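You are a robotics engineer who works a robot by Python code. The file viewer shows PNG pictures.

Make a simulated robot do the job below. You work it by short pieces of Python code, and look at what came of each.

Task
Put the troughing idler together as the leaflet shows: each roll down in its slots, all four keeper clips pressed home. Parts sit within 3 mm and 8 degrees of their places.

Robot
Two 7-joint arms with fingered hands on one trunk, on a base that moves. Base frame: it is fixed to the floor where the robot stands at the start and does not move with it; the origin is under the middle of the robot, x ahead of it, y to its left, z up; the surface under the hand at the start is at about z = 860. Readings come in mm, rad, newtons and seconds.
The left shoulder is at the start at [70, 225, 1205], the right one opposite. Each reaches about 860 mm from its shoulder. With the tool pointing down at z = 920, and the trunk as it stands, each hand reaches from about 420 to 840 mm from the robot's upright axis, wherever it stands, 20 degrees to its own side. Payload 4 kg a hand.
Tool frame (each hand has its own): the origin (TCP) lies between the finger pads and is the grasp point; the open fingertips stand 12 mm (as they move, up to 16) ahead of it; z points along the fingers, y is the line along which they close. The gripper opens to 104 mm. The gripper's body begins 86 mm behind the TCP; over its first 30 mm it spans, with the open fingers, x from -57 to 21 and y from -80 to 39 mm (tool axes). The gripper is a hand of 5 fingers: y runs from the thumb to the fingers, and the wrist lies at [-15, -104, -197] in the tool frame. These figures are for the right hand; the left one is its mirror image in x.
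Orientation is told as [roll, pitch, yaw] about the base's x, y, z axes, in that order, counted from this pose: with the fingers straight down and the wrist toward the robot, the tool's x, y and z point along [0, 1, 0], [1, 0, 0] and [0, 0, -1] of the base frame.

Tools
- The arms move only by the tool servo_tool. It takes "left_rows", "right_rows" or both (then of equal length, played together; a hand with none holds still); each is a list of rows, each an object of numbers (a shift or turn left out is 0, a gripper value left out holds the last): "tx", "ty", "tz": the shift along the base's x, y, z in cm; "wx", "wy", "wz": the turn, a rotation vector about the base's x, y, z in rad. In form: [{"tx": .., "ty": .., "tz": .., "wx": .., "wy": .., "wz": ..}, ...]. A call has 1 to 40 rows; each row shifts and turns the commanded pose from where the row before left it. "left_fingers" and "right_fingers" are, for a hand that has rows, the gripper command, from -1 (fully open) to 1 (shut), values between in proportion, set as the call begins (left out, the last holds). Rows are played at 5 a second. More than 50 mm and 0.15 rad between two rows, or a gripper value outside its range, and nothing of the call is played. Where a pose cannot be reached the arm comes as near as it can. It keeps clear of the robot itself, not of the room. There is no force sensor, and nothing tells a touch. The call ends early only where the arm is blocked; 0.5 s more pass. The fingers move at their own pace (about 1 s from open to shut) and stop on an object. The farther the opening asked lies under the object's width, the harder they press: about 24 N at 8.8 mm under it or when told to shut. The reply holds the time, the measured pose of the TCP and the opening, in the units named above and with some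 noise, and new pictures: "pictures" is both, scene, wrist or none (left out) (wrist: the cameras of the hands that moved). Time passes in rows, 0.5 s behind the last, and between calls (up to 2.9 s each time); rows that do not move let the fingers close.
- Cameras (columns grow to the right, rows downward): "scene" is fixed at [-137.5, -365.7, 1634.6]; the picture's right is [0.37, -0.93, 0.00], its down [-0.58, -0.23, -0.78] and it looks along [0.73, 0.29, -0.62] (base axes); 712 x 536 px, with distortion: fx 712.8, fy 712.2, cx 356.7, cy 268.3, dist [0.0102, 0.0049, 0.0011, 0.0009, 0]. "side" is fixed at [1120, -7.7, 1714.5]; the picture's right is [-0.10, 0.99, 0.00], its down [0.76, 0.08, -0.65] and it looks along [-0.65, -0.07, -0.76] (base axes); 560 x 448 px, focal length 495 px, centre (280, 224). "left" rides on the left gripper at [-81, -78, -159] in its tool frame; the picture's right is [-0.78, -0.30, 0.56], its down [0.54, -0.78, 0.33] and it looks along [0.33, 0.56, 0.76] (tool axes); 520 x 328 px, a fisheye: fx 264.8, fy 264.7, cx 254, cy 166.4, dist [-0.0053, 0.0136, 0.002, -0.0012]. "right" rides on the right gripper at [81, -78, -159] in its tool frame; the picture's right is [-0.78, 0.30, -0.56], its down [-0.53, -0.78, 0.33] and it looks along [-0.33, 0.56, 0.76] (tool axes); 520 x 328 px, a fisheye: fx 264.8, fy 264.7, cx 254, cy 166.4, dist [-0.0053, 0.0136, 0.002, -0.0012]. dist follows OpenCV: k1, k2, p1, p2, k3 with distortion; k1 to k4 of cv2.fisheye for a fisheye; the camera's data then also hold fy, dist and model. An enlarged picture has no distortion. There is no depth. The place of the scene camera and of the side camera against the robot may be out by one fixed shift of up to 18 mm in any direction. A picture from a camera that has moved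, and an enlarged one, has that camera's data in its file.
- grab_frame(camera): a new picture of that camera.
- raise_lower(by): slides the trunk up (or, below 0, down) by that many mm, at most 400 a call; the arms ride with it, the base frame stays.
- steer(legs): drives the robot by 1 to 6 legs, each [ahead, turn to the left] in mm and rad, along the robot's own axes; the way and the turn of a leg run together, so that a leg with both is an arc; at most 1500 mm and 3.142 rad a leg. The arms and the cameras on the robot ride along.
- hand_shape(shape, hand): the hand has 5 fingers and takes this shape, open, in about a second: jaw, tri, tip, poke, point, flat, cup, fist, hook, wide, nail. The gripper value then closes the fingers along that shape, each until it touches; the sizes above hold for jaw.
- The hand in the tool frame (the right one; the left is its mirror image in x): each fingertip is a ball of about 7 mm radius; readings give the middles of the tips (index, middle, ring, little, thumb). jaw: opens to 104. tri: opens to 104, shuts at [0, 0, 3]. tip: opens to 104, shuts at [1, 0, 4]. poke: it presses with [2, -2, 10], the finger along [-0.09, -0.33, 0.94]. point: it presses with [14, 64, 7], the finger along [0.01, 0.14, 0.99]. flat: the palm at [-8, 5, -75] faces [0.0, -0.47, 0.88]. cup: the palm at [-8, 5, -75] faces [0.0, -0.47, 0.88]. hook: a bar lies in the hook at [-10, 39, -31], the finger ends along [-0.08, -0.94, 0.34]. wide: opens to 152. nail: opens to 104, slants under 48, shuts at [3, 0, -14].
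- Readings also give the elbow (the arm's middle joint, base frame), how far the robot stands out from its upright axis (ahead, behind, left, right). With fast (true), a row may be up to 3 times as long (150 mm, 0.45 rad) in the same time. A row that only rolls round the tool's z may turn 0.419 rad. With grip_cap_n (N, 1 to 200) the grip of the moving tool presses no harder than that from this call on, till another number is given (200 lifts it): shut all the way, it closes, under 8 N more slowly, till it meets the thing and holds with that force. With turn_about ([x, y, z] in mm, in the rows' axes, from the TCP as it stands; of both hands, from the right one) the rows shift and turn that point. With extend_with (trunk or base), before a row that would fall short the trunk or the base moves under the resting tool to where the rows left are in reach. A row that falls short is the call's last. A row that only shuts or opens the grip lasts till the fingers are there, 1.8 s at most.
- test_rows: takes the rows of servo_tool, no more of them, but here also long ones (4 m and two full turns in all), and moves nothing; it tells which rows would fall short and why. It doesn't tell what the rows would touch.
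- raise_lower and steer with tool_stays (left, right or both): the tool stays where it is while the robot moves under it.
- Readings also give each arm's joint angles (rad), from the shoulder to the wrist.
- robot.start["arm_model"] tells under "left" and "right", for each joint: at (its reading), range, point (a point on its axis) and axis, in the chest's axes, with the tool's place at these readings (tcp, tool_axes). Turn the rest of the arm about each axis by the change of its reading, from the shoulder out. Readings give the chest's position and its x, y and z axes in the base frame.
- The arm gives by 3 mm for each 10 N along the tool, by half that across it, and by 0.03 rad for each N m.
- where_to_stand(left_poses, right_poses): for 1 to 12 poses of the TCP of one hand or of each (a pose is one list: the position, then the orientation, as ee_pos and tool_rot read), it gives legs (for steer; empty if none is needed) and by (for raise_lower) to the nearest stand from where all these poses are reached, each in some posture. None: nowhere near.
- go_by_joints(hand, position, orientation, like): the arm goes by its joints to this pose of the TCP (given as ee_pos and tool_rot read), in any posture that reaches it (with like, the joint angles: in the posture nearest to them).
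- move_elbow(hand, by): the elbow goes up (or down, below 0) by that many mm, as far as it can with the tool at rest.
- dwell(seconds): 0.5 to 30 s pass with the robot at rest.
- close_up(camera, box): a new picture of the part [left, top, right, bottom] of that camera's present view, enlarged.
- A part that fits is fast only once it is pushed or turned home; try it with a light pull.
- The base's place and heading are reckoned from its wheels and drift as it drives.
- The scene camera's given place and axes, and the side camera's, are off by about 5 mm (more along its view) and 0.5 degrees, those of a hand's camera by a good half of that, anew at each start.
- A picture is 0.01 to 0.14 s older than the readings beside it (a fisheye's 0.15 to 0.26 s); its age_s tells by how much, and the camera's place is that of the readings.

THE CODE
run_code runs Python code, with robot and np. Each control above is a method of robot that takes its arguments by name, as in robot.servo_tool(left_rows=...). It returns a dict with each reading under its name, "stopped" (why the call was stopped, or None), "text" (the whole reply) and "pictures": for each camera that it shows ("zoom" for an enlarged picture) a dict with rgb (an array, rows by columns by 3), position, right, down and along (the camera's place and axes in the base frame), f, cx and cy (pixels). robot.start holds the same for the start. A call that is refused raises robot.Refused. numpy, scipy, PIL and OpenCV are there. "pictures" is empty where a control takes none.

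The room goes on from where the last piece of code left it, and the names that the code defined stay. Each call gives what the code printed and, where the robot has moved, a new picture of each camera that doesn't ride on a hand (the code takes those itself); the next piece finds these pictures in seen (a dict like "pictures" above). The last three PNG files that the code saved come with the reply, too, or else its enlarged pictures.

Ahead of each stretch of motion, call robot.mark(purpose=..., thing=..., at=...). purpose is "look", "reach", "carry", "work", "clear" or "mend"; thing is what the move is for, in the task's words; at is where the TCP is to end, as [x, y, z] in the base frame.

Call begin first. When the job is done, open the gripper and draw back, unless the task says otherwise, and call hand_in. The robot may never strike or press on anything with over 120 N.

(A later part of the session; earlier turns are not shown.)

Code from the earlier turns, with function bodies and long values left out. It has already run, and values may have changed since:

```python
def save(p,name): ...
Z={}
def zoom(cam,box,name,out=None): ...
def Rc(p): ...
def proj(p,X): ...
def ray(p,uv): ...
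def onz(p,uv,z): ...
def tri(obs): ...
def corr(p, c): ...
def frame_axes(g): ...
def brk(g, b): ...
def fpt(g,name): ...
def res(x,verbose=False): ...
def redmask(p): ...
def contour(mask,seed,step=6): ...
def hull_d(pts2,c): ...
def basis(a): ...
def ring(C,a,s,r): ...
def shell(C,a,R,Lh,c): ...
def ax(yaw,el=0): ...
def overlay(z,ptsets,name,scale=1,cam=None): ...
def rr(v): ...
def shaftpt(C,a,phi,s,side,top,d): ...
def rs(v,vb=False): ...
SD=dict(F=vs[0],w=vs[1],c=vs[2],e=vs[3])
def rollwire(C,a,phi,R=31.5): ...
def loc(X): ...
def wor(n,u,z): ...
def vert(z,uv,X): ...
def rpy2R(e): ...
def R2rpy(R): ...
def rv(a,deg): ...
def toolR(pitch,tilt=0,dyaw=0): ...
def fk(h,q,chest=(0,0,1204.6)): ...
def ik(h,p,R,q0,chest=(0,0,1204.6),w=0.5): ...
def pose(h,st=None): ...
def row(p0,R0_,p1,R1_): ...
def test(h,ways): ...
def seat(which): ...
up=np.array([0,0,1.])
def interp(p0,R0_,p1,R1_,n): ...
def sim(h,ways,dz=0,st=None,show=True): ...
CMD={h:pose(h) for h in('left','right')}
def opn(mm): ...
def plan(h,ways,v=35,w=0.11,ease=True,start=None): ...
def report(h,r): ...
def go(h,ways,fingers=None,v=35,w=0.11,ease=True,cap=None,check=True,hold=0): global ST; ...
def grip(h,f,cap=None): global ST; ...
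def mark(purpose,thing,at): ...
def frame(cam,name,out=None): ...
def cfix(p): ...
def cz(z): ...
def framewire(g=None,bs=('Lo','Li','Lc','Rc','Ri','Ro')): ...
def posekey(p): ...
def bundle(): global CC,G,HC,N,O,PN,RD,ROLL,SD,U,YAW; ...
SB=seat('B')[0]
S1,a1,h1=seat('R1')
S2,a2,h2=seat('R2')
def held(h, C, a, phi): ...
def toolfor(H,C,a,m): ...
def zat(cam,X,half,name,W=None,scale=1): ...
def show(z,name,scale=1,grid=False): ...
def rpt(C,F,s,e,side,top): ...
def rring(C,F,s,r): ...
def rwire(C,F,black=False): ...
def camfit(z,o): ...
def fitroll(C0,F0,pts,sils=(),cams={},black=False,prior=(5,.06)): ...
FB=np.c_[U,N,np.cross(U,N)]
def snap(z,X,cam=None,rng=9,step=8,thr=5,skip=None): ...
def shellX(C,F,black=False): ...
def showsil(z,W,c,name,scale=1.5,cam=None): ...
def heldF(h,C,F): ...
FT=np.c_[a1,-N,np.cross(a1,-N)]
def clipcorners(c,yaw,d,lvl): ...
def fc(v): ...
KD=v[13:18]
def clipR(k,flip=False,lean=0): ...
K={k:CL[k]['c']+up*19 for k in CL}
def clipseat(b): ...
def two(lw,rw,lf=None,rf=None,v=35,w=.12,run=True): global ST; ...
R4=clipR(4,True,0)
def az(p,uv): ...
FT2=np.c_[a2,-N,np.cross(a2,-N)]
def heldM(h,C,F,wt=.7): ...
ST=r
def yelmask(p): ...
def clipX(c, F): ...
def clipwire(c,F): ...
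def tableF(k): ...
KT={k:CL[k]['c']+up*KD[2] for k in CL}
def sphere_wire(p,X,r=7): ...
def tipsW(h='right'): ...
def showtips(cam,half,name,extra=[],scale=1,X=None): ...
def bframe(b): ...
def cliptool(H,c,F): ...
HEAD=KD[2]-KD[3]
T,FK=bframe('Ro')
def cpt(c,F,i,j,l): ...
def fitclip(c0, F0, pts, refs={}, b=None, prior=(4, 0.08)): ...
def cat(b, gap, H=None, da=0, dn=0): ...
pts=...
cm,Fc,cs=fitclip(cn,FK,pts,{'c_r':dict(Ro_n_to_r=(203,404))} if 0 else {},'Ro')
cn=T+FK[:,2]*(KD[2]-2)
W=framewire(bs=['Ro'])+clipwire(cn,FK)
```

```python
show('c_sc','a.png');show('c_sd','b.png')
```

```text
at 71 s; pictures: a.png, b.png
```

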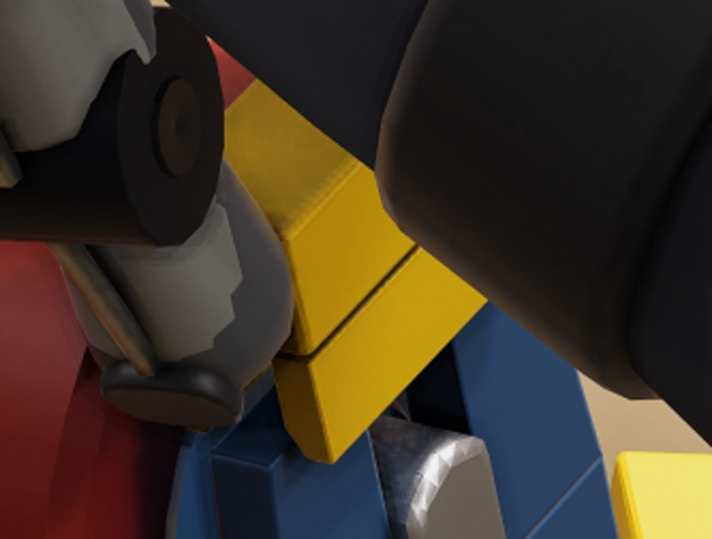

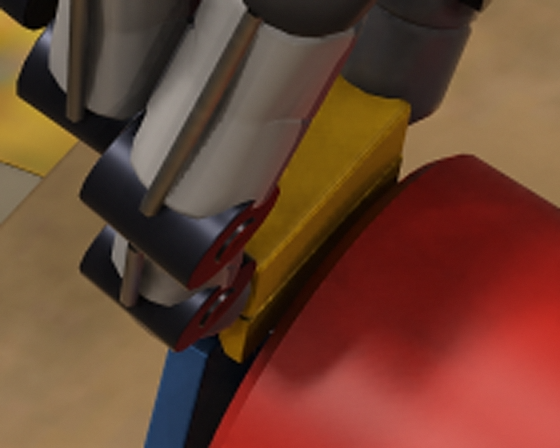

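```python
pts=[('c_sc',-1,-1,'t',(285,238)),('c_sc',-1,-1,'m',(309,358)),('c_sc',-1,-1,'b',(332,465)),('c_sc',0,-1,'b',(487,300)),('c_sc',0,-1,'m',(417,246)),('c_sc',0,1,'t',(257,80)),('c_sc',0,1,'t',(227,110)),('c_sc',0,-1,'t',(360,163)),
('c_sd',-1,1,'t',(410,102)),('c_sd',1,1,'b',(241,363)),('c_sd',1,1,'m',(248,320)),('c_sd',-1,1,'m',(402,159)),
('c_r',1,1,'t',(344,110)),('c_r',1,1,'m',(299,130)),('c_r',-1,1,'m',(208,345)),('c_r',1,-1,'t',(416,157)),('c_r',-1,1,'t',(256,329)),('c_r',0,-1,'t',(348,353)),('c_r',-1,1,'b',(178,355))]
cm,Fc,cs=fitclip(cn,FK,pts,{},'Ro')
W=framewire(bs=['Ro'])+clipwire(cm,Fc)
overlay('c_sc',W,'a.png');overlay('c_sd',W,'b.png',1.3)
print(FK.T@(pose('right')[0]-CMD['right'][0]))
```

```text
big c_sd -1 1 m [-0.1 -2.5]
cost 7.3 44 shift(n,a,h) [ 0.4   -0.021  1.925] turn(n,a,h) [-0.038 -0.029 -0.508] camoff [ 2.036  0.575 -1.664]
 leg-bottom line vs bracket tips (n,a,h): [array([-15.419,   0.106,  -0.082]), array([16.237, -0.174, -0.067])]  top [ 0.4   -0.021 19.26 ]
[-1.205 -0.191  0.861]
at 71 s; pictures: a.png, b.png
```

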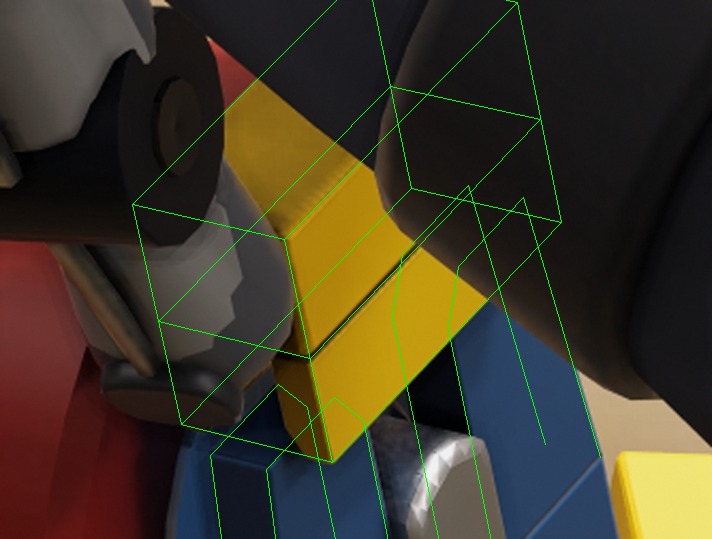

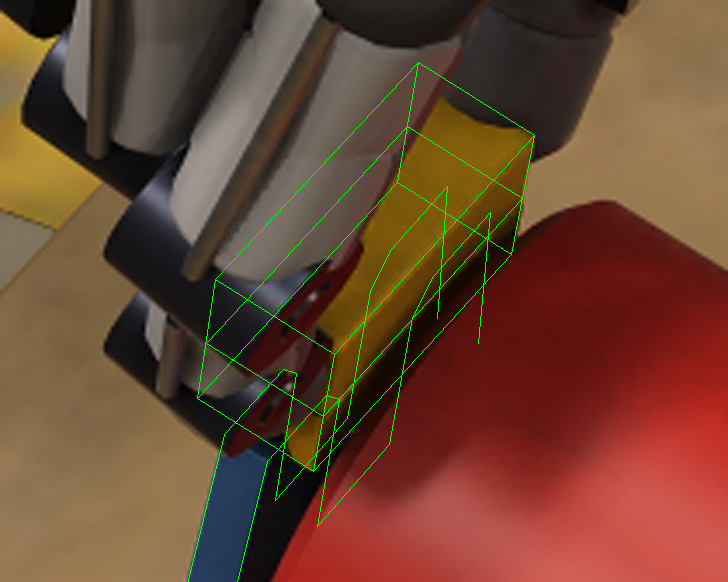

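```python
go('right',[cat('Ro',-6)],v=1.4,ease=False)
cn=T+FK[:,2]*(KD[2]-6); W=framewire(bs=['Ro'])+clipwire(cn,FK)
print(FK.T@(pose('right')[0]-CMD['right'][0]))
zat('scene',T+FK[:,2]*3,16,'c_sc',W);zat('side',T+FK[:,2]*3,12,'c_sd',W);zat('right',T+FK[:,2]*3,42,'c_r')
```

```text
right stopped None t 71.9 pos [ 469.8 -326.8 1040.8] loc [   0.023 -254.224 1040.8  ] dpos [-0.448  0.295  0.934] drot [-0.052 -0.014 -0.05 ] open 23.9
  q [1.429, 1.1, -1.314, 2.234, 0.866, -1.88, 1.145] elbow [236.6, -507.9, 1186.3] chest [0.6, 0.4, 1202.7]
  tips [[-0.5, 18.7, 3.6], [-8.1, -2.1, -58.2], [-25.2, -4.7, -64.9], [-36.9, -5.7, -69.9], [0.1, -20.8, 3.7]]
[-0.52  -0.196  0.922]
at 72 s; pictures: scene, side, c_sco.png, c_sdo.png, c_r.png
```

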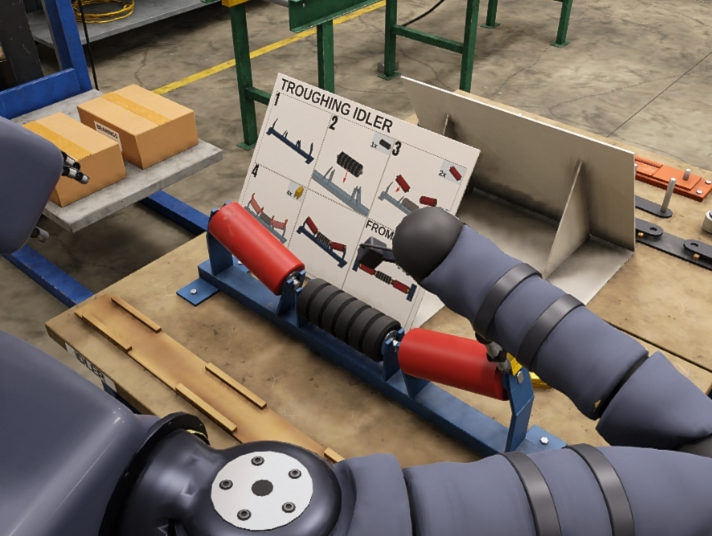

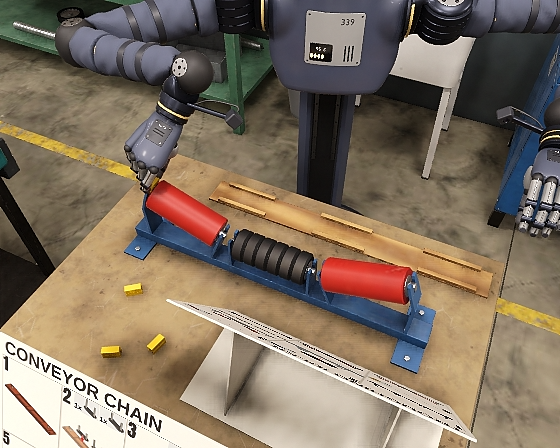

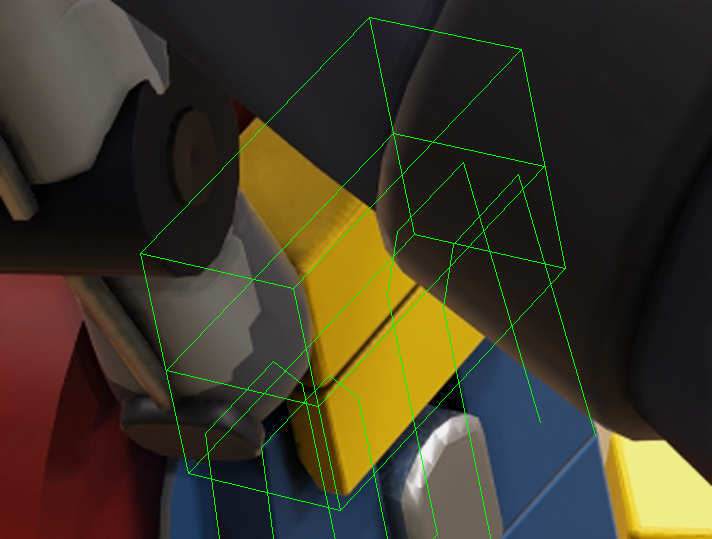

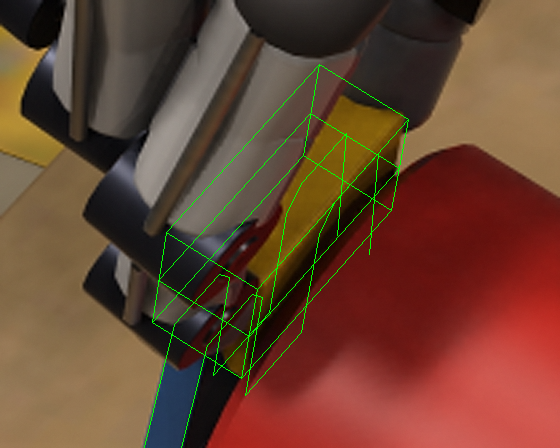

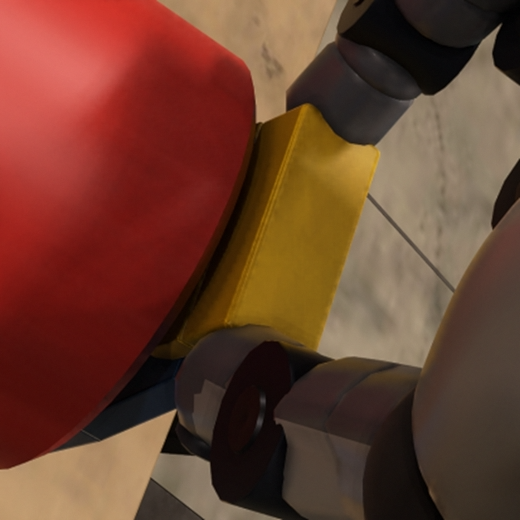

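```python
go('right',[cat('Ro',-14.5,dn=-0.4)],v=2,ease=False)
cn=T+FK[:,2]*HEAD; W=framewire(bs=['Ro'])+clipwire(cn,FK)
print(FK.T@(pose('right')[0]-CMD['right'][0]))
zat('scene',T,16,'c_sc',W);zat('side',T,12,'c_sd',W);zat('right',T+FK[:,2]*3,42,'c_r')
```

```text
right stopped None t 73.1 pos [ 468.8 -327.6 1035.8] loc [  -0.656 -255.309 1035.8  ] dpos [-0.111  2.101  3.923] drot [-0.102 -0.359 -0.107] open 23.9
  q [1.417, 1.107, -1.318, 2.238, 0.852, -1.868, 1.147] elbow [233.8, -513.0, 1184.8] chest [-0.2, 0.8, 1202.9]
  tips [[-0.5, 18.7, 3.6], [-8.1, -2.1, -58.2], [-25.2, -4.7, -64.9], [-36.9, -5.7, -69.9], [0.1, -20.8, 3.7]]
[-0.799  0.49   4.352]
at 73 s; pictures: scene, side, c_sco.png, c_sdo.png, c_r.png
```

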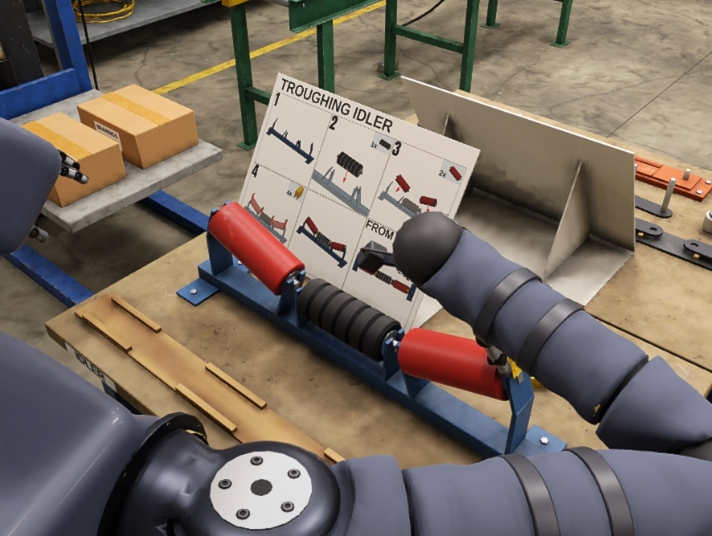

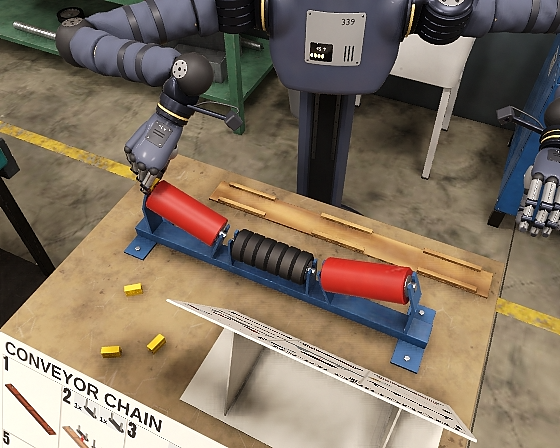

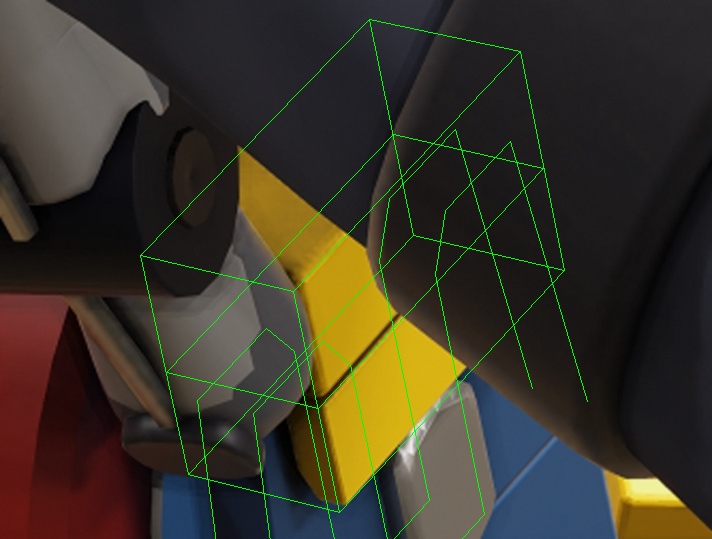

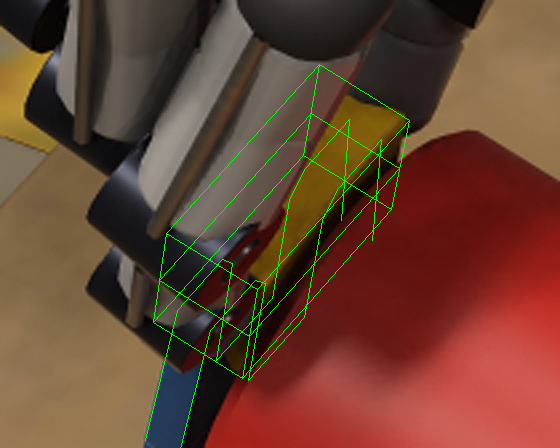

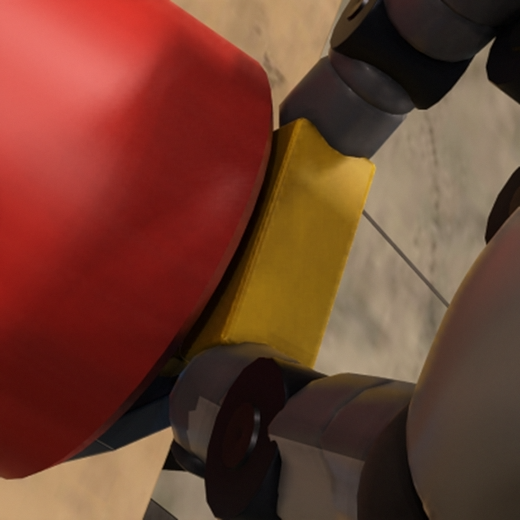

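```python
go('right',[cat('Ro',-18,dn=-0.4)],v=1.8,ease=False)
print(FK.T@(pose('right')[0]-CMD['right'][0]))
zat('scene',T,16,'c_sc2',W);zat('side',T,12,'c_sd2',W);zat('right',T+FK[:,2]*3,42,'c_r2')
```

```text
right stopped None t 73.9 pos [ 468.8 -327.2 1035.6] loc [  -0.788 -254.932 1035.6  ] dpos [0.284 3.629 7.013] drot [-0.226 -0.56  -0.164] open 24.3
  q [1.414, 1.108, -1.318, 2.239, 0.846, -1.864, 1.15] elbow [231.2, -511.2, 1184.1] chest [-0.2, 1.4, 1203.0]
  tips [[0.0, 19.9, 4.0], [-8.1, -2.1, -58.2], [-25.2, -4.7, -64.9], [-36.9, -5.7, -69.9], [-1.1, -20.6, 2.1]]
[-0.932  0.913  7.793]
at 74 s; pictures: scene, side, c_sc2o.png, c_sd2o.png, c_r2.png
```

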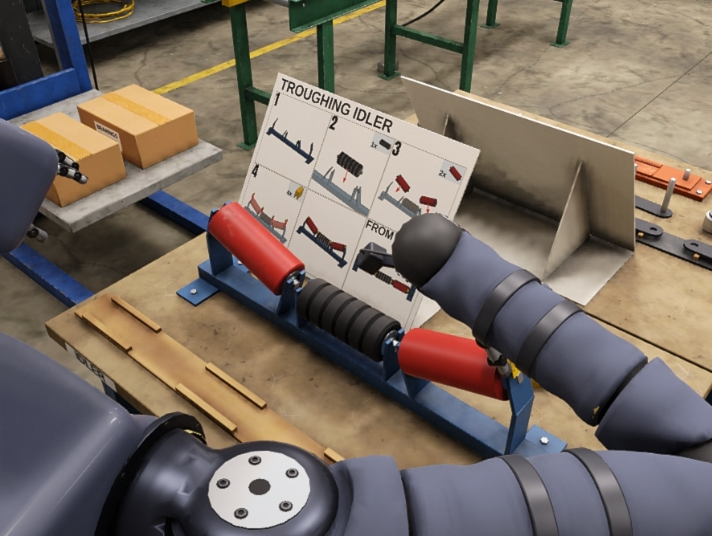

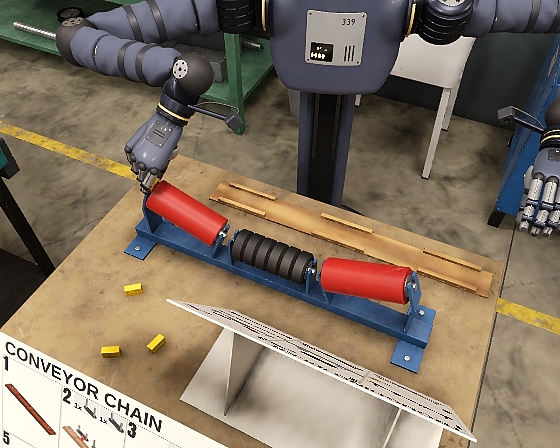

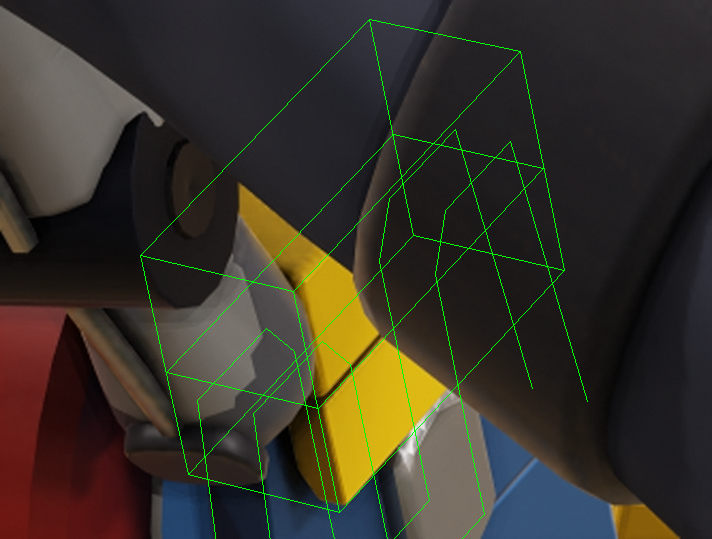

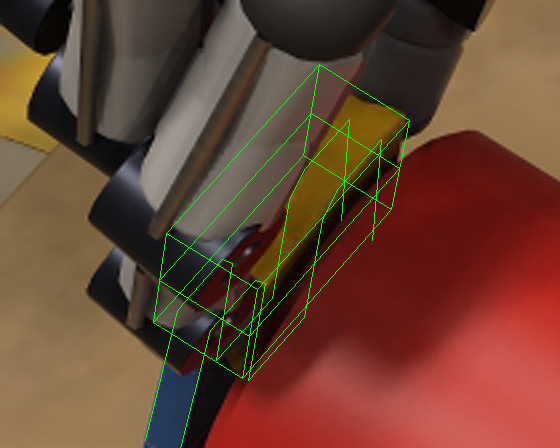

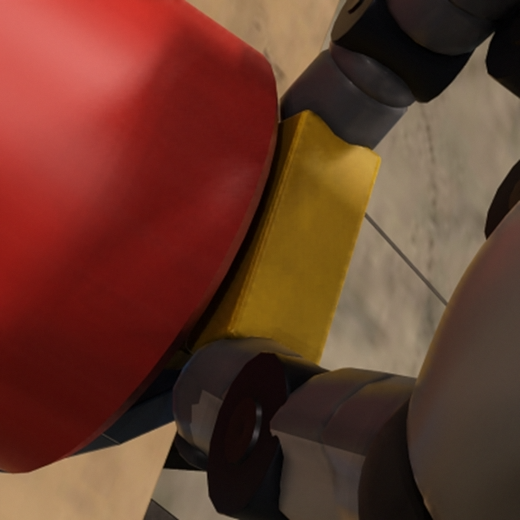

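```python
go('right',[cat('Ro',-7,dn=-0.4)],v=4,ease=False)
print(FK.T@(pose('right')[0]-CMD['right'][0]))
zat('scene',T,16,'c_sc2',W);zat('side',T,12,'c_sd2',W)
```

```text
right stopped None t 74.7 pos [ 470.  -328.3 1037.5] loc [   0.708 -255.573 1037.5  ] dpos [ 0.243 -1.015 -1.426] drot [-0.017  0.095 -0.221] open 24.2
  q [1.421, 1.101, -1.311, 2.238, 0.864, -1.88, 1.145] elbow [235.4, -509.2, 1187.1] chest [0.9, 1.0, 1202.1]
  tips [[0.0, 19.9, 4.0], [-8.1, -2.1, -58.2], [-25.2, -4.7, -64.9], [-36.9, -5.7, -69.9], [-0.6, -20.7, 2.5]]
[ 0.564 -0.338 -1.64 ]
at 75 s; pictures: scene, side, c_sc2o.png, c_sd2o.png
```

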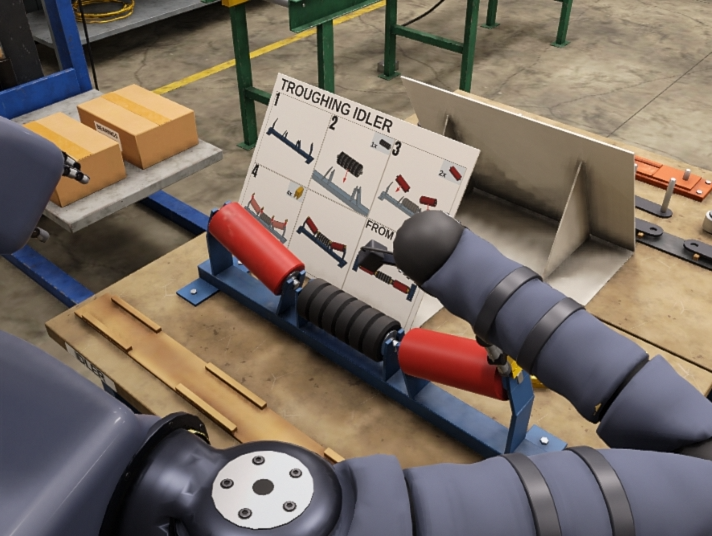

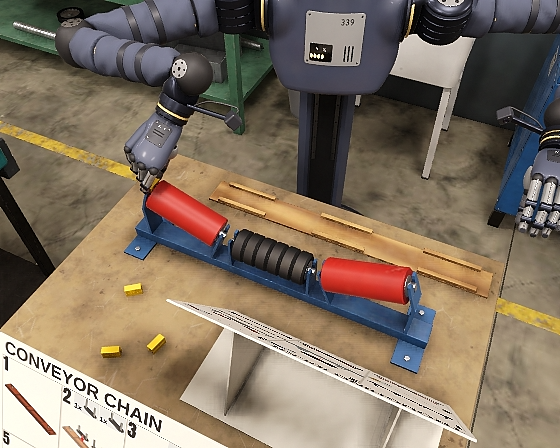

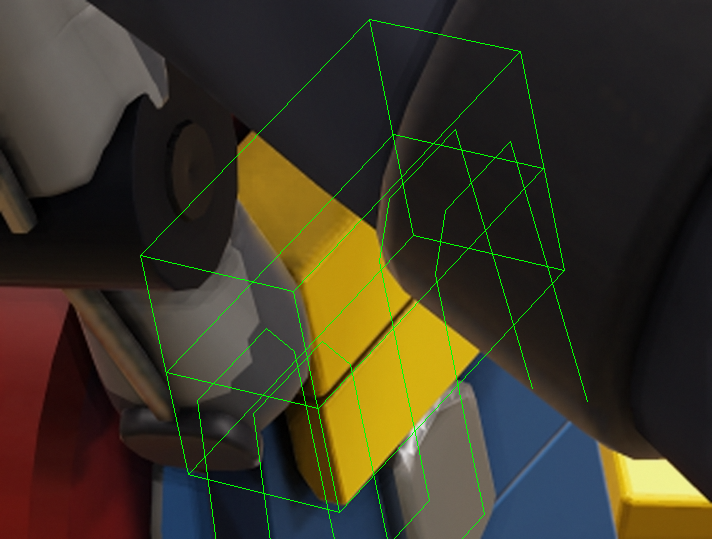

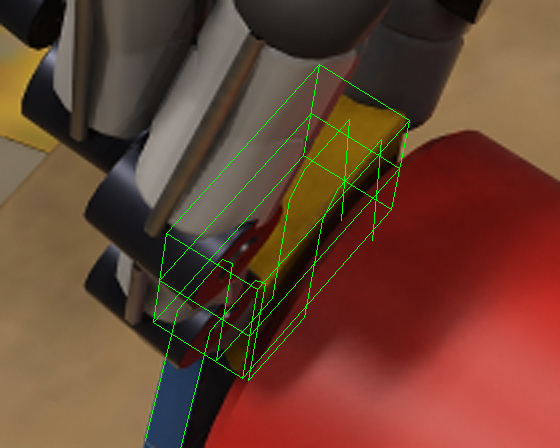

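```python
go('right',[cat('Ro',-4.5,dn=-0.4)],v=2.5,ease=False)
print(FK.T@(pose('right')[0]-CMD['right'][0]))
zat('scene',T,16,'c_sc2',W)
```

```text
right stopped None t 75.7 pos [ 470.5 -326.3 1041.5] loc [   0.519 -253.52  1041.5  ] dpos [0.46  0.18  0.224] drot [-0.032 -0.141 -0.049] open 24.4
  q [1.428, 1.096, -1.304, 2.232, 0.867, -1.887, 1.141] elbow [238.3, -509.9, 1183.3] chest [0.4, 1.1, 1202.4]
  tips [[-0.1, 18.6, 3.8], [-8.1, -2.1, -58.2], [-25.2, -4.7, -64.9], [-36.9, -5.7, -69.9], [-0.6, -20.7, 2.5]]
[0.375 0.226 0.32 ]
at 76 s; pictures: scene, side, c_sc2o.png
```

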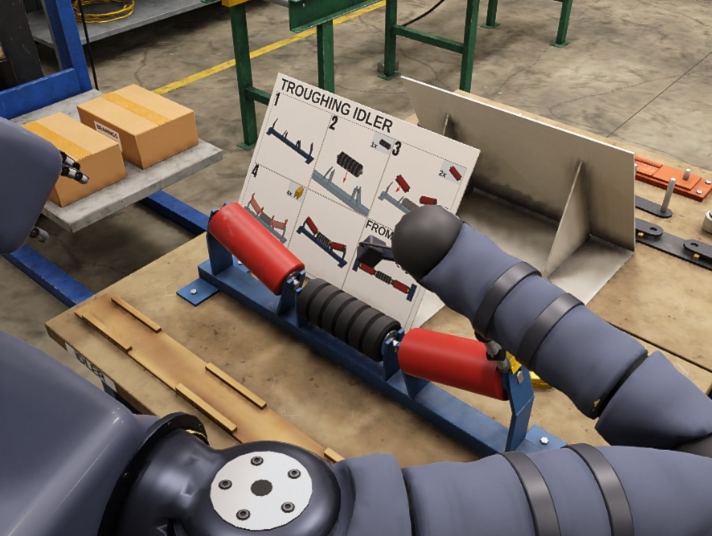

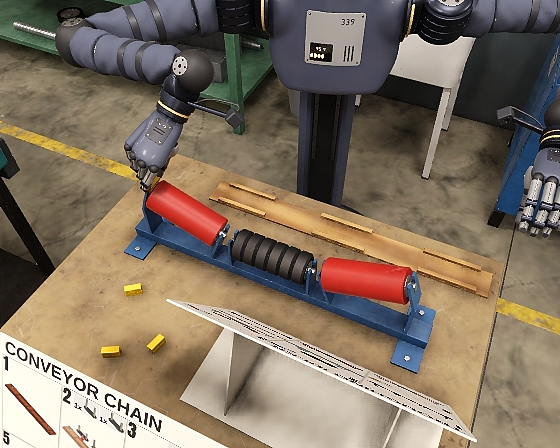

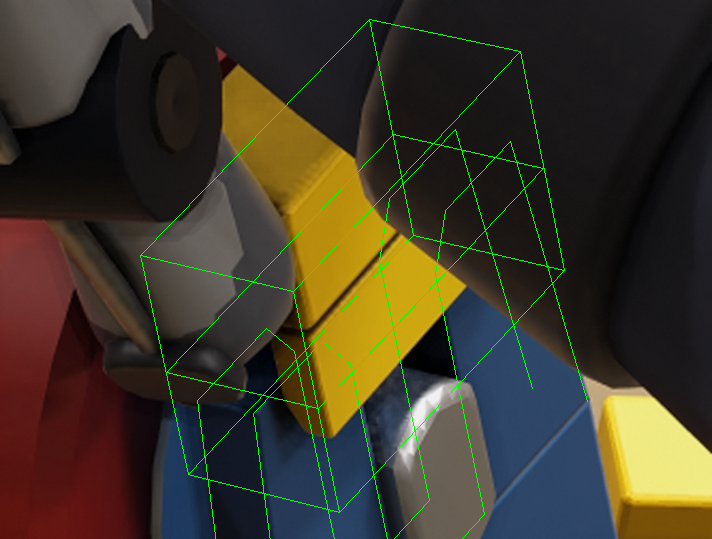

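```python
mark('mend','keeper clip',cat('Ro',-10)[0])
go('right',[cat('Ro',-18,dn=-0.8)],v=2.5,ease=False)
print(FK.T@(pose('right')[0]-CMD['right'][0]))
zat('scene',T,16,'c_sc2',W)
mark('work','keeper clip',cat('Ro',-8)[0])
go('right',[cat('Ro',-8,dn=-0.8)],v=4,ease=False)
print(FK.T@(pose('right')[0]-CMD['right'][0]))
zat('scene',T,16,'c_sc3',W)
```

```text
right stopped None t 77.1 pos [ 468.4 -327.5 1035. ] loc [  -1.067 -255.347 1035.   ] dpos [0.261 3.196 6.413] drot [-0.171 -0.578 -0.049] open 24.4
  q [1.407, 1.108, -1.309, 2.241, 0.843, -1.866, 1.148] elbow [232.5, -516.3, 1178.3] chest [-1.1, 0.8, 1203.0]
  tips [[-0.1, 19.1, 4.0], [-8.1, -2.1, -58.2], [-25.2, -4.7, -64.9], [-36.9, -5.7, -69.9], [0.2, -20.5, 2.0]]
[-0.81   0.728  7.087]
right stopped None t 77.9 pos [ 468.6 -327.8 1037.1] loc [  -0.779 -255.564 1037.1  ] dpos [-0.667 -0.325 -0.886] drot [-0.069 -0.069 -0.107] open 24.2
  q [1.415, 1.105, -1.323, 2.238, 0.852, -1.868, 1.15] elbow [234.1, -511.2, 1185.4] chest [1.2, -0.5, 1206.7]
  tips [[0.8, 19.1, 4.6], [-8.1, -2.1, -58.2], [-25.2, -4.7, -64.9], [-36.9, -5.7, -69.9], [0.0, -20.6, 3.3]]
[-0.522 -0.193 -1.013]
at 78 s; pictures: scene, side, c_sc2o.png, c_sc3o.png
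```

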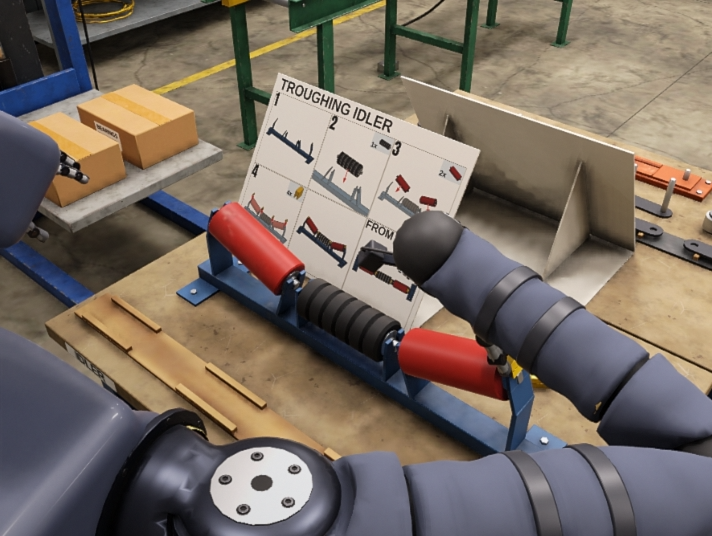

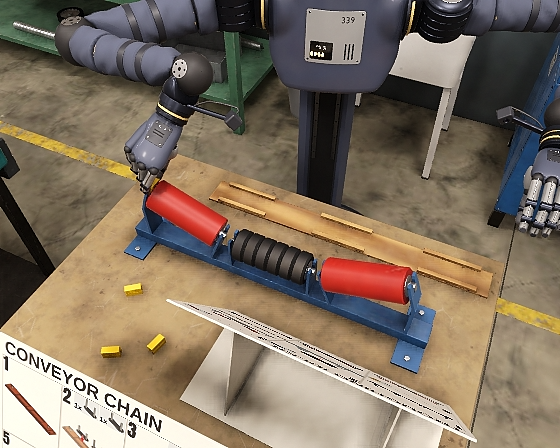

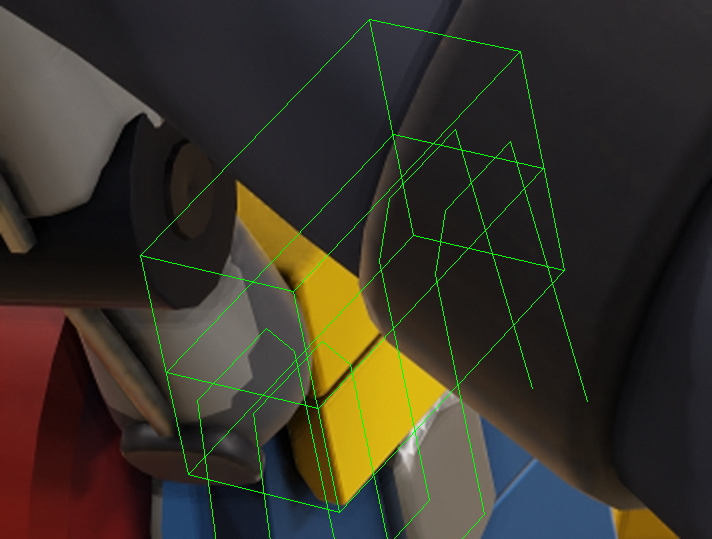

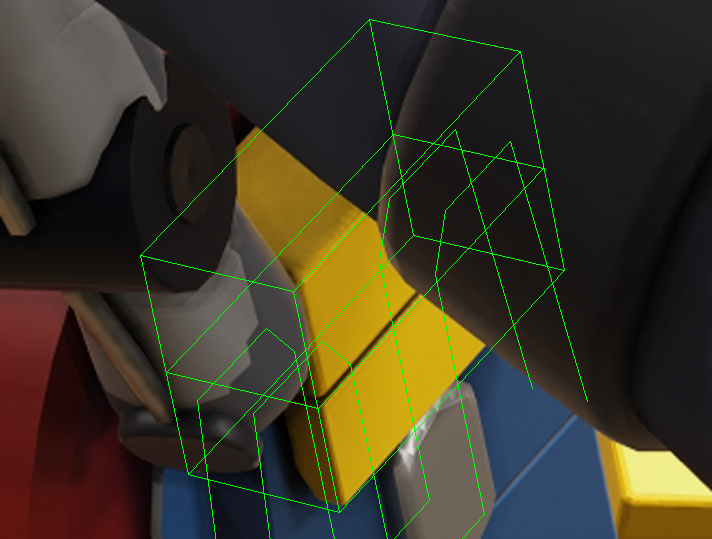

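```python
OB=np.vstack([rring(S2,FT2,s,SD['R']) for s in np.linspace(-75,75,11)]+[clipX(bframe('Ro')[0]+bframe('Ro')[1][:,2]*11,bframe('Ro')[1])]+[rring(S1,FT,s,SD['R']) for s in np.linspace(-75,75,11)]+[rring(SB,FB,s,SD['R']) for s in np.linspace(-75,75,11)])
def fore_clear(el,wr):
    d=el-wr; t=np.clip((OB-wr)@d/(d@d),0,1); return float((np.linalg.norm(OB-wr-np.outer(t,d),axis=1)-(40+14*t)).min())
def swivel(p,R,dz=0,dx=0):
    S=np.array([69.8+dx,-224.9,1204.7+dz]); wr=p+R@[-15,-104,-197]; D=np.linalg.norm(wr-S); e=(wr-S)/D
    a_=(330.6**2-310.6**2+D*D)/(2*D); r_=np.sqrt(max(0,330.6**2-a_**2)); o_=np.cross(e,up); o_/=np.linalg.norm(o_); u_=np.cross(o_,e)
    out=[]
    for sw in(-15,0,15,30,45):
        el=S+e*a_+r_*(o_*np.cos(np.radians(sw))+u_*np.sin(np.radians(sw))); out.append((sw,int(el[2]),round(fore_clear(el,wr))))
    return round(D),out
for k,ln in((3,0),(3,-10),(1,12),(1,8),(2,12),(2,20)):
    for dz in(0,70): print(k,ln,dz,swivel(KT[k],clipR(k,False,ln),dz))
print('now',swivel(*pose('right')),ST['right_elbow'])
print('K4 hover',swivel(K[4]+up*55,R4),1168)
```

```text
3 0 0 (511, [(-15, 1088, -2), (0, 1137, 15), (15, 1185, 30), (30, 1230, 41), (45, 1269, 46)])
3 0 70 (533, [(-15, 1128, 12), (0, 1170, 25), (15, 1213, 37), (30, 1253, 45), (45, 1287, 46)])
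3 -10 0 (542, [(-15, 1094, 0), (0, 1137, 19), (15, 1180, 37), (30, 1220, 53), (45, 1255, 63)])
3 -10 70 (562, [(-15, 1133, 19), (0, 1171, 34), (15, 1208, 49), (30, 1243, 60), (45, 1272, 66)])
1 12 0 (552, [(-15, 1092, -5), (0, 1133, 12), (15, 1174, 29), (30, 1212, 44), (45, 1245, 56)])
1 12 70 (573, [(-15, 1132, 13), (0, 1167, 27), (15, 1202, 40), (30, 1234, 53), (45, 1262, 62)])
1 8 0 (557, [(-15, 1095, 0), (0, 1135, 17), (15, 1175, 35), (30, 1212, 51), (45, 1244, 64)])
1 8 70 (578, [(-15, 1135, 19), (0, 1169, 33), (15, 1203, 48), (30, 1234, 60), (45, 1261, 69)])
2 12 0 (617, [(-15, 1112, 13), (0, 1134, 26), (15, 1156, 40), (30, 1176, 53), (45, 1194, 65)])
2 12 70 (636, [(-15, 1158, 48), (0, 1168, 53), (15, 1178, 58), (30, 1187, 64), (45, 1194, 69)])
2 20 0 (595, [(-15, 1099, -3), (0, 1129, 13), (15, 1159, 29), (30, 1186, 45), (45, 1210, 58)])
2 20 70 (616, [(-15, 1141, 22), (0, 1163, 33), (15, 1184, 45), (30, 1204, 55), (45, 1222, 65)])
now (317, [(-15, 1144, 154), (0, 1216, 170), (15, 1288, 176), (30, 1355, 176), (45, 1412, 176)]) [234.1, -511.2, 1185.4]
K4 hover (466, [(-15, 1109, 168), (0, 1165, 168), (15, 1221, 168), (30, 1274, 168), (45, 1319, 168)]) 1168
at 78 s; pictures: none, as the robot has not moved
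```

```python
p,R=CMD['right']
mark('clear','keeper clip',p-R[:,2]*40)
go('right',[(p+R[:,2]*2,R)],fingers=opn(50),hold=1)
R3=clipR(3)
ways=[(p-R[:,2]*38,R),(wor(60,-240,1070),toolR(0,-10,-22)),(KT[3]+up*125,clipR(3)@rv([0,0,1],-4)),(KT[3]+up*62,R3)]
rows,out=plan('right',ways,35,.12)
for p_,R_ in out[::2]: print(loc(p_).round(),'th',loc(p_+R_@[0,-33,3]).round(),'palm',loc(p_+R_@[-15,-75,-95]).round(),'cam',loc(p_+R_@[81,-78,-159]).round(),swivel(p_,R_)[1][:2])
mark('reach','keeper clip',KT[3]+up*62)
go('right',ways,v=35,w=.12)
print('clear',fore_clear(np.array(ST['right_elbow']),pose('right')[0]+pose('right')[1]@[-15,-104,-197]),swivel(*pose('right')))
zat('scene',T,16,'c_sc3',W);zat('side',T,12,'c_sd3',W);zat('right',KT[3]+up*15,60,'k3r',clipwire(KT[3],tableF(3)),1.3)
```

```text
right stopped None t 78.8 pos [ 468.5 -328.9 1036. ] loc [  -0.509 -256.635 1036.   ] dpos [-0.561 -0.749 -0.115] drot [-0.196 -0.089  0.007] open 39.2
  q [1.412, 1.107, -1.323, 2.239, 0.848, -1.864, 1.152] elbow [234.1, -511.2, 1185.4] chest [1.0, -1.0, 1206.8]
  tips [[-0.4, 28.0, 4.2], [-7.4, -3.8, -56.6], [-24.4, -6.5, -63.6], [-36.4, -7.4, -70.0], [-0.8, -28.3, 3.4]]
[  -1. -251. 1050.] th [ -34. -253. 1047.] palm [ -77. -234. 1143.] cam [ -84. -121. 1169.] [(-15, 1152, 161), (0, 1223, 180)]
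[   5. -241. 1073.] th [ -28. -242. 1070.] palm [ -70. -223. 1167.] cam [ -74. -111. 1195.] [(-15, 1167, 171), (0, 1237, 196)]
[  35. -240. 1072.] th [   3. -234. 1069.] palm [ -37. -216. 1167.] cam [ -18. -109. 1206.] [(-15, 1171, 162), (0, 1238, 187)]
[  70. -240. 1068.] th [  40. -226. 1065.] palm [   2. -208. 1164.] cam [  44. -112. 1213.] [(-15, 1174, 152), (0, 1237, 177)]
[ 116. -240. 1044.] th [  90. -219. 1041.] palm [  51. -200. 1139.] cam [ 110. -120. 1198.] [(-15, 1166, 128), (0, 1224, 152)]
[ 143. -240. 1005.] th [ 121. -215. 1002.] palm [  82. -194. 1100.] cam [ 151. -127. 1164.] [(-15, 1149, 96), (0, 1203, 120)]
[ 143. -240.  954.] th [ 123. -214.  951.] palm [  85. -190. 1049.] cam [ 158. -129. 1113.] [(-15, 1124, 56), (0, 1176, 77)]
right stopped None t 82.2 pos [ 609.5 -361.   941.1] loc [ 143.175 -240.321  941.1  ] dpos [ 0.028 -0.797  0.152] drot [ 0.163  0.054 -0.076] open 50.0
  q [1.349, 0.796, -1.431, 1.485, 0.812, -1.756, 1.883] elbow [312.7, -445.9, 1152.7] chest [-0.3, -0.6, 1203.5]
  tips [[0.0, 31.9, 3.9], [-8.5, -4.3, -48.5], [-25.0, -7.2, -55.1], [-35.3, -7.5, -61.6], [0.4, -33.2, 3.0]]
clear 60.78353268352027 (499, [(-15, 1118, 47), (0, 1169, 66), (15, 1221, 82), (30, 1269, 93), (45, 1310, 97)])
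at 82 s; pictures: scene, side, c_sc3o.png, c_sd3o.png, k3ro.png
```

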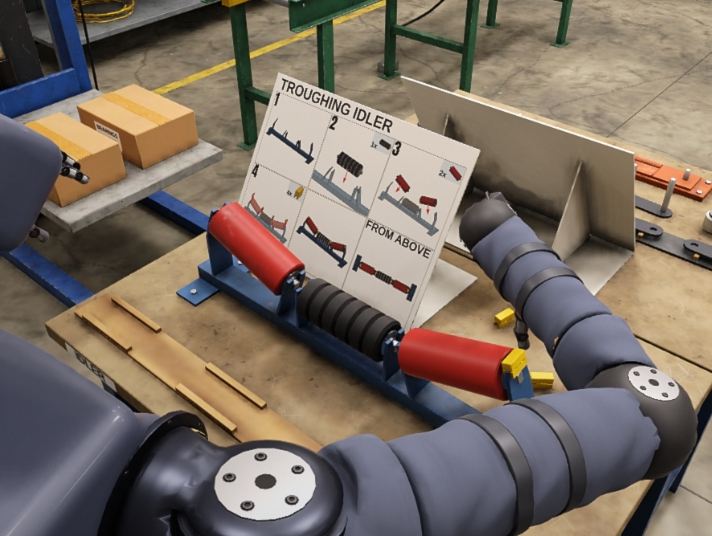

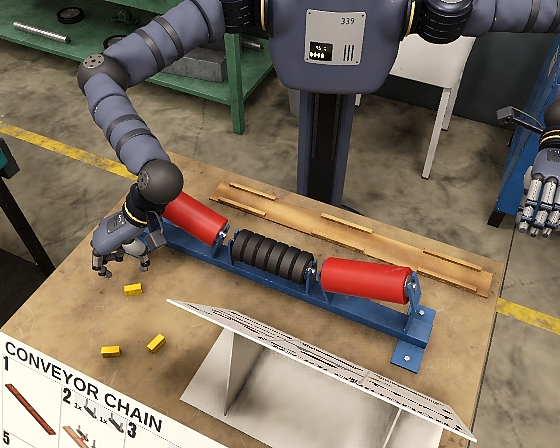

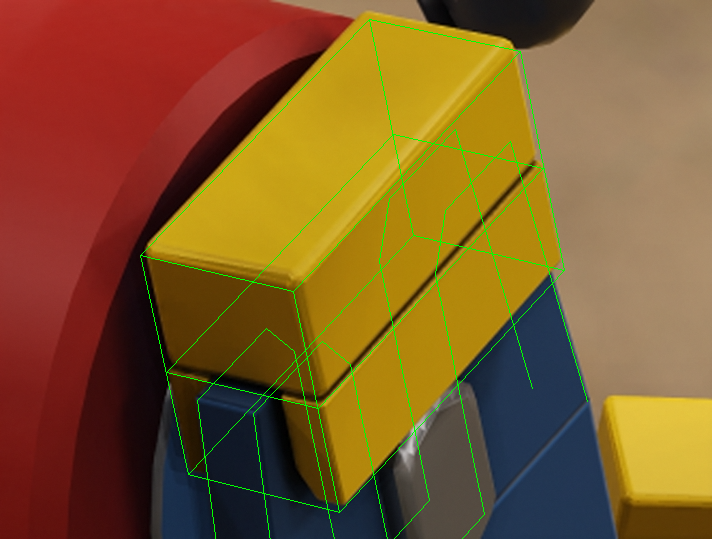

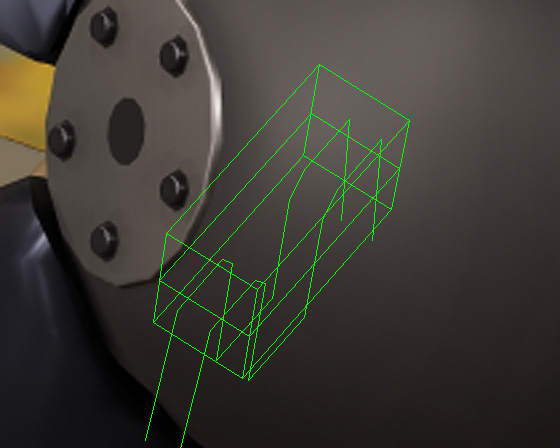

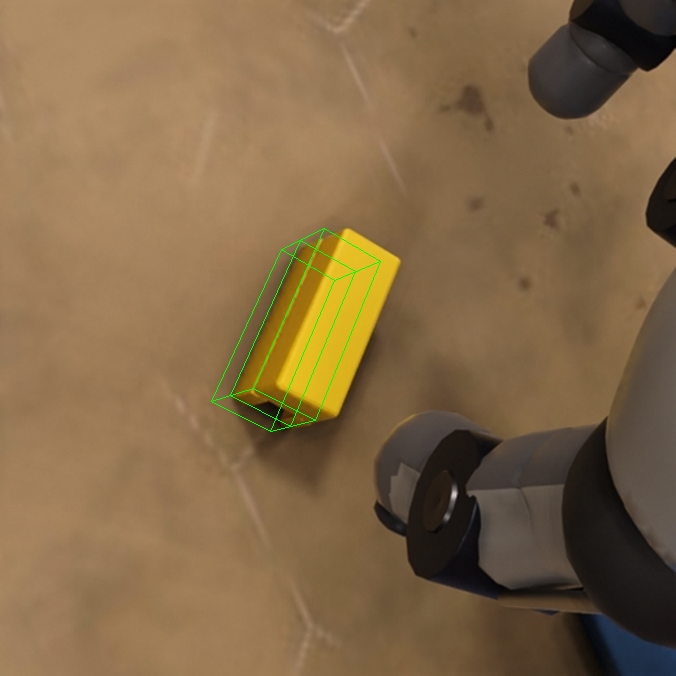

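```python
showtips('side',24,'t_sd',clipwire(KT[3],tableF(3)),scale=1.4,X=KT[3]+up*40);showtips('scene',34,'t_sc',clipwire(KT[3],tableF(3)),X=KT[3]+up*35);showtips('right',70,'t_r',clipwire(KT[3],tableF(3)),scale=1.5)
print(Z['t_r']['position'],pose('right')[0]+pose('right')[1]@[81,-78,-159])
print(fk('right',ST['right_joint angles'],ST['chest position'])[0])
```

```text
[ 659.8 -262.3 1101.9] [ 661.923 -261.891 1100.333]
[ 609.164 -361.596  941.654]
at 82 s; pictures: t_sdo.png, t_sco.png, t_ro.png
```

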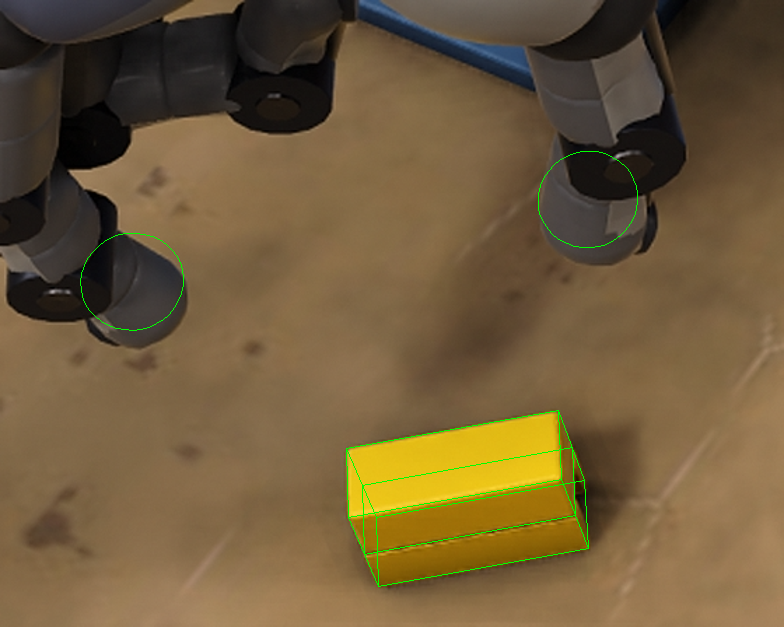

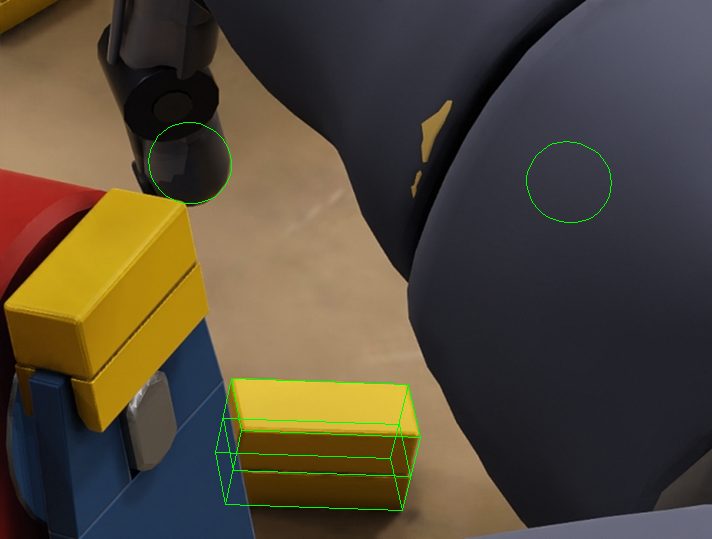

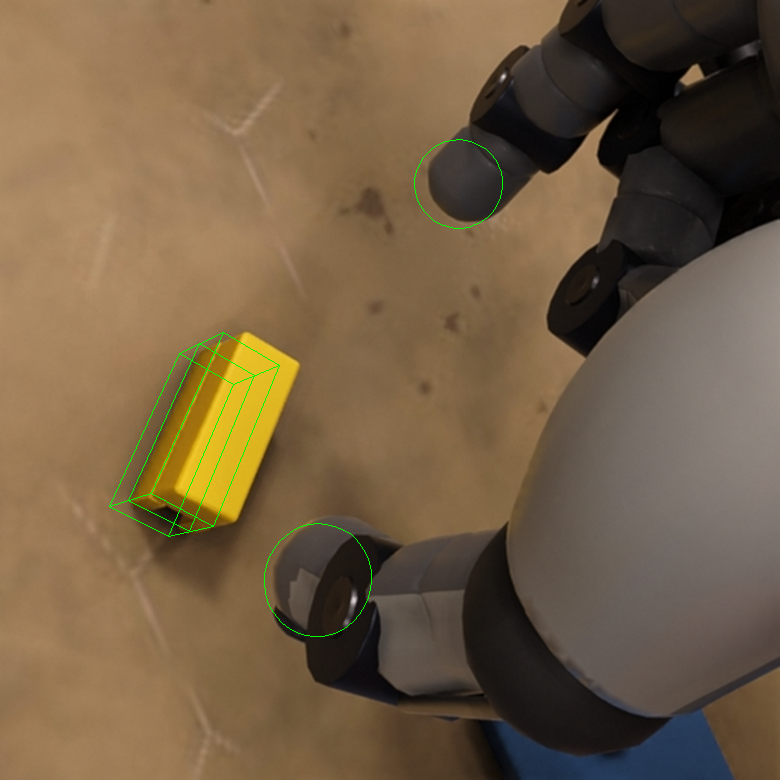

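```python
pk=KT[3]+up*0.3-np.array([1.7,0,0])
mark('reach','keeper clip',pk)
r=robot.move_elbow(hand='right',by=70); ST=r; report('right',r)
def clr(): return round(fore_clear(np.array(ST['right_elbow']),pose('right')[0]+pose('right')[1]@[-15,-104,-197]))
print(clr())
go('right',[(pk+up*14,R3)],v=20); print(clr())
showtips('side',20,'t_sd',clipwire(KT[3],tableF(3)),scale=1.4,X=KT[3]+up*10);showtips('right',60,'t_r',clipwire(KT[3],tableF(3)),scale=1.5)
```

```text
right stopped None t 83.4 pos [ 608.9 -359.   941.4] loc [ 141.948 -238.631  941.4  ] dpos [-0.572  1.203  0.452] drot [ 0.163  0.054 -0.076] open 50.0
  q [1.677, 0.768, -1.946, 1.485, 1.082, -1.546, 2.037] elbow [322.5, -442.0, 1226.3] chest [0.1, 0.0, 1206.5]
  tips [[0.0, 31.9, 3.9], [-8.5, -4.3, -48.5], [-25.0, -7.2, -55.1], [-35.3, -7.5, -61.6], [0.4, -33.2, 3.0]]
83
right stopped None t 84.8 pos [ 607.4 -359.8  893.4] loc [ 140.796 -239.882  893.4  ] dpos [-0.372  0.403  0.152] drot [ 0.163  0.054 -0.076] open 50.0
  q [1.58, 0.749, -1.95, 1.45, 1.028, -1.485, 2.082] elbow [323.9, -436.7, 1200.7] chest [0.3, -0.1, 1206.5]
  tips [[0.0, 31.9, 3.9], [-8.5, -4.3, -48.5], [-25.0, -7.2, -55.1], [-35.3, -7.5, -61.6], [0.4, -33.2, 3.0]]
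43
at 85 s; pictures: scene, side, t_sdo.png, t_ro.png
```

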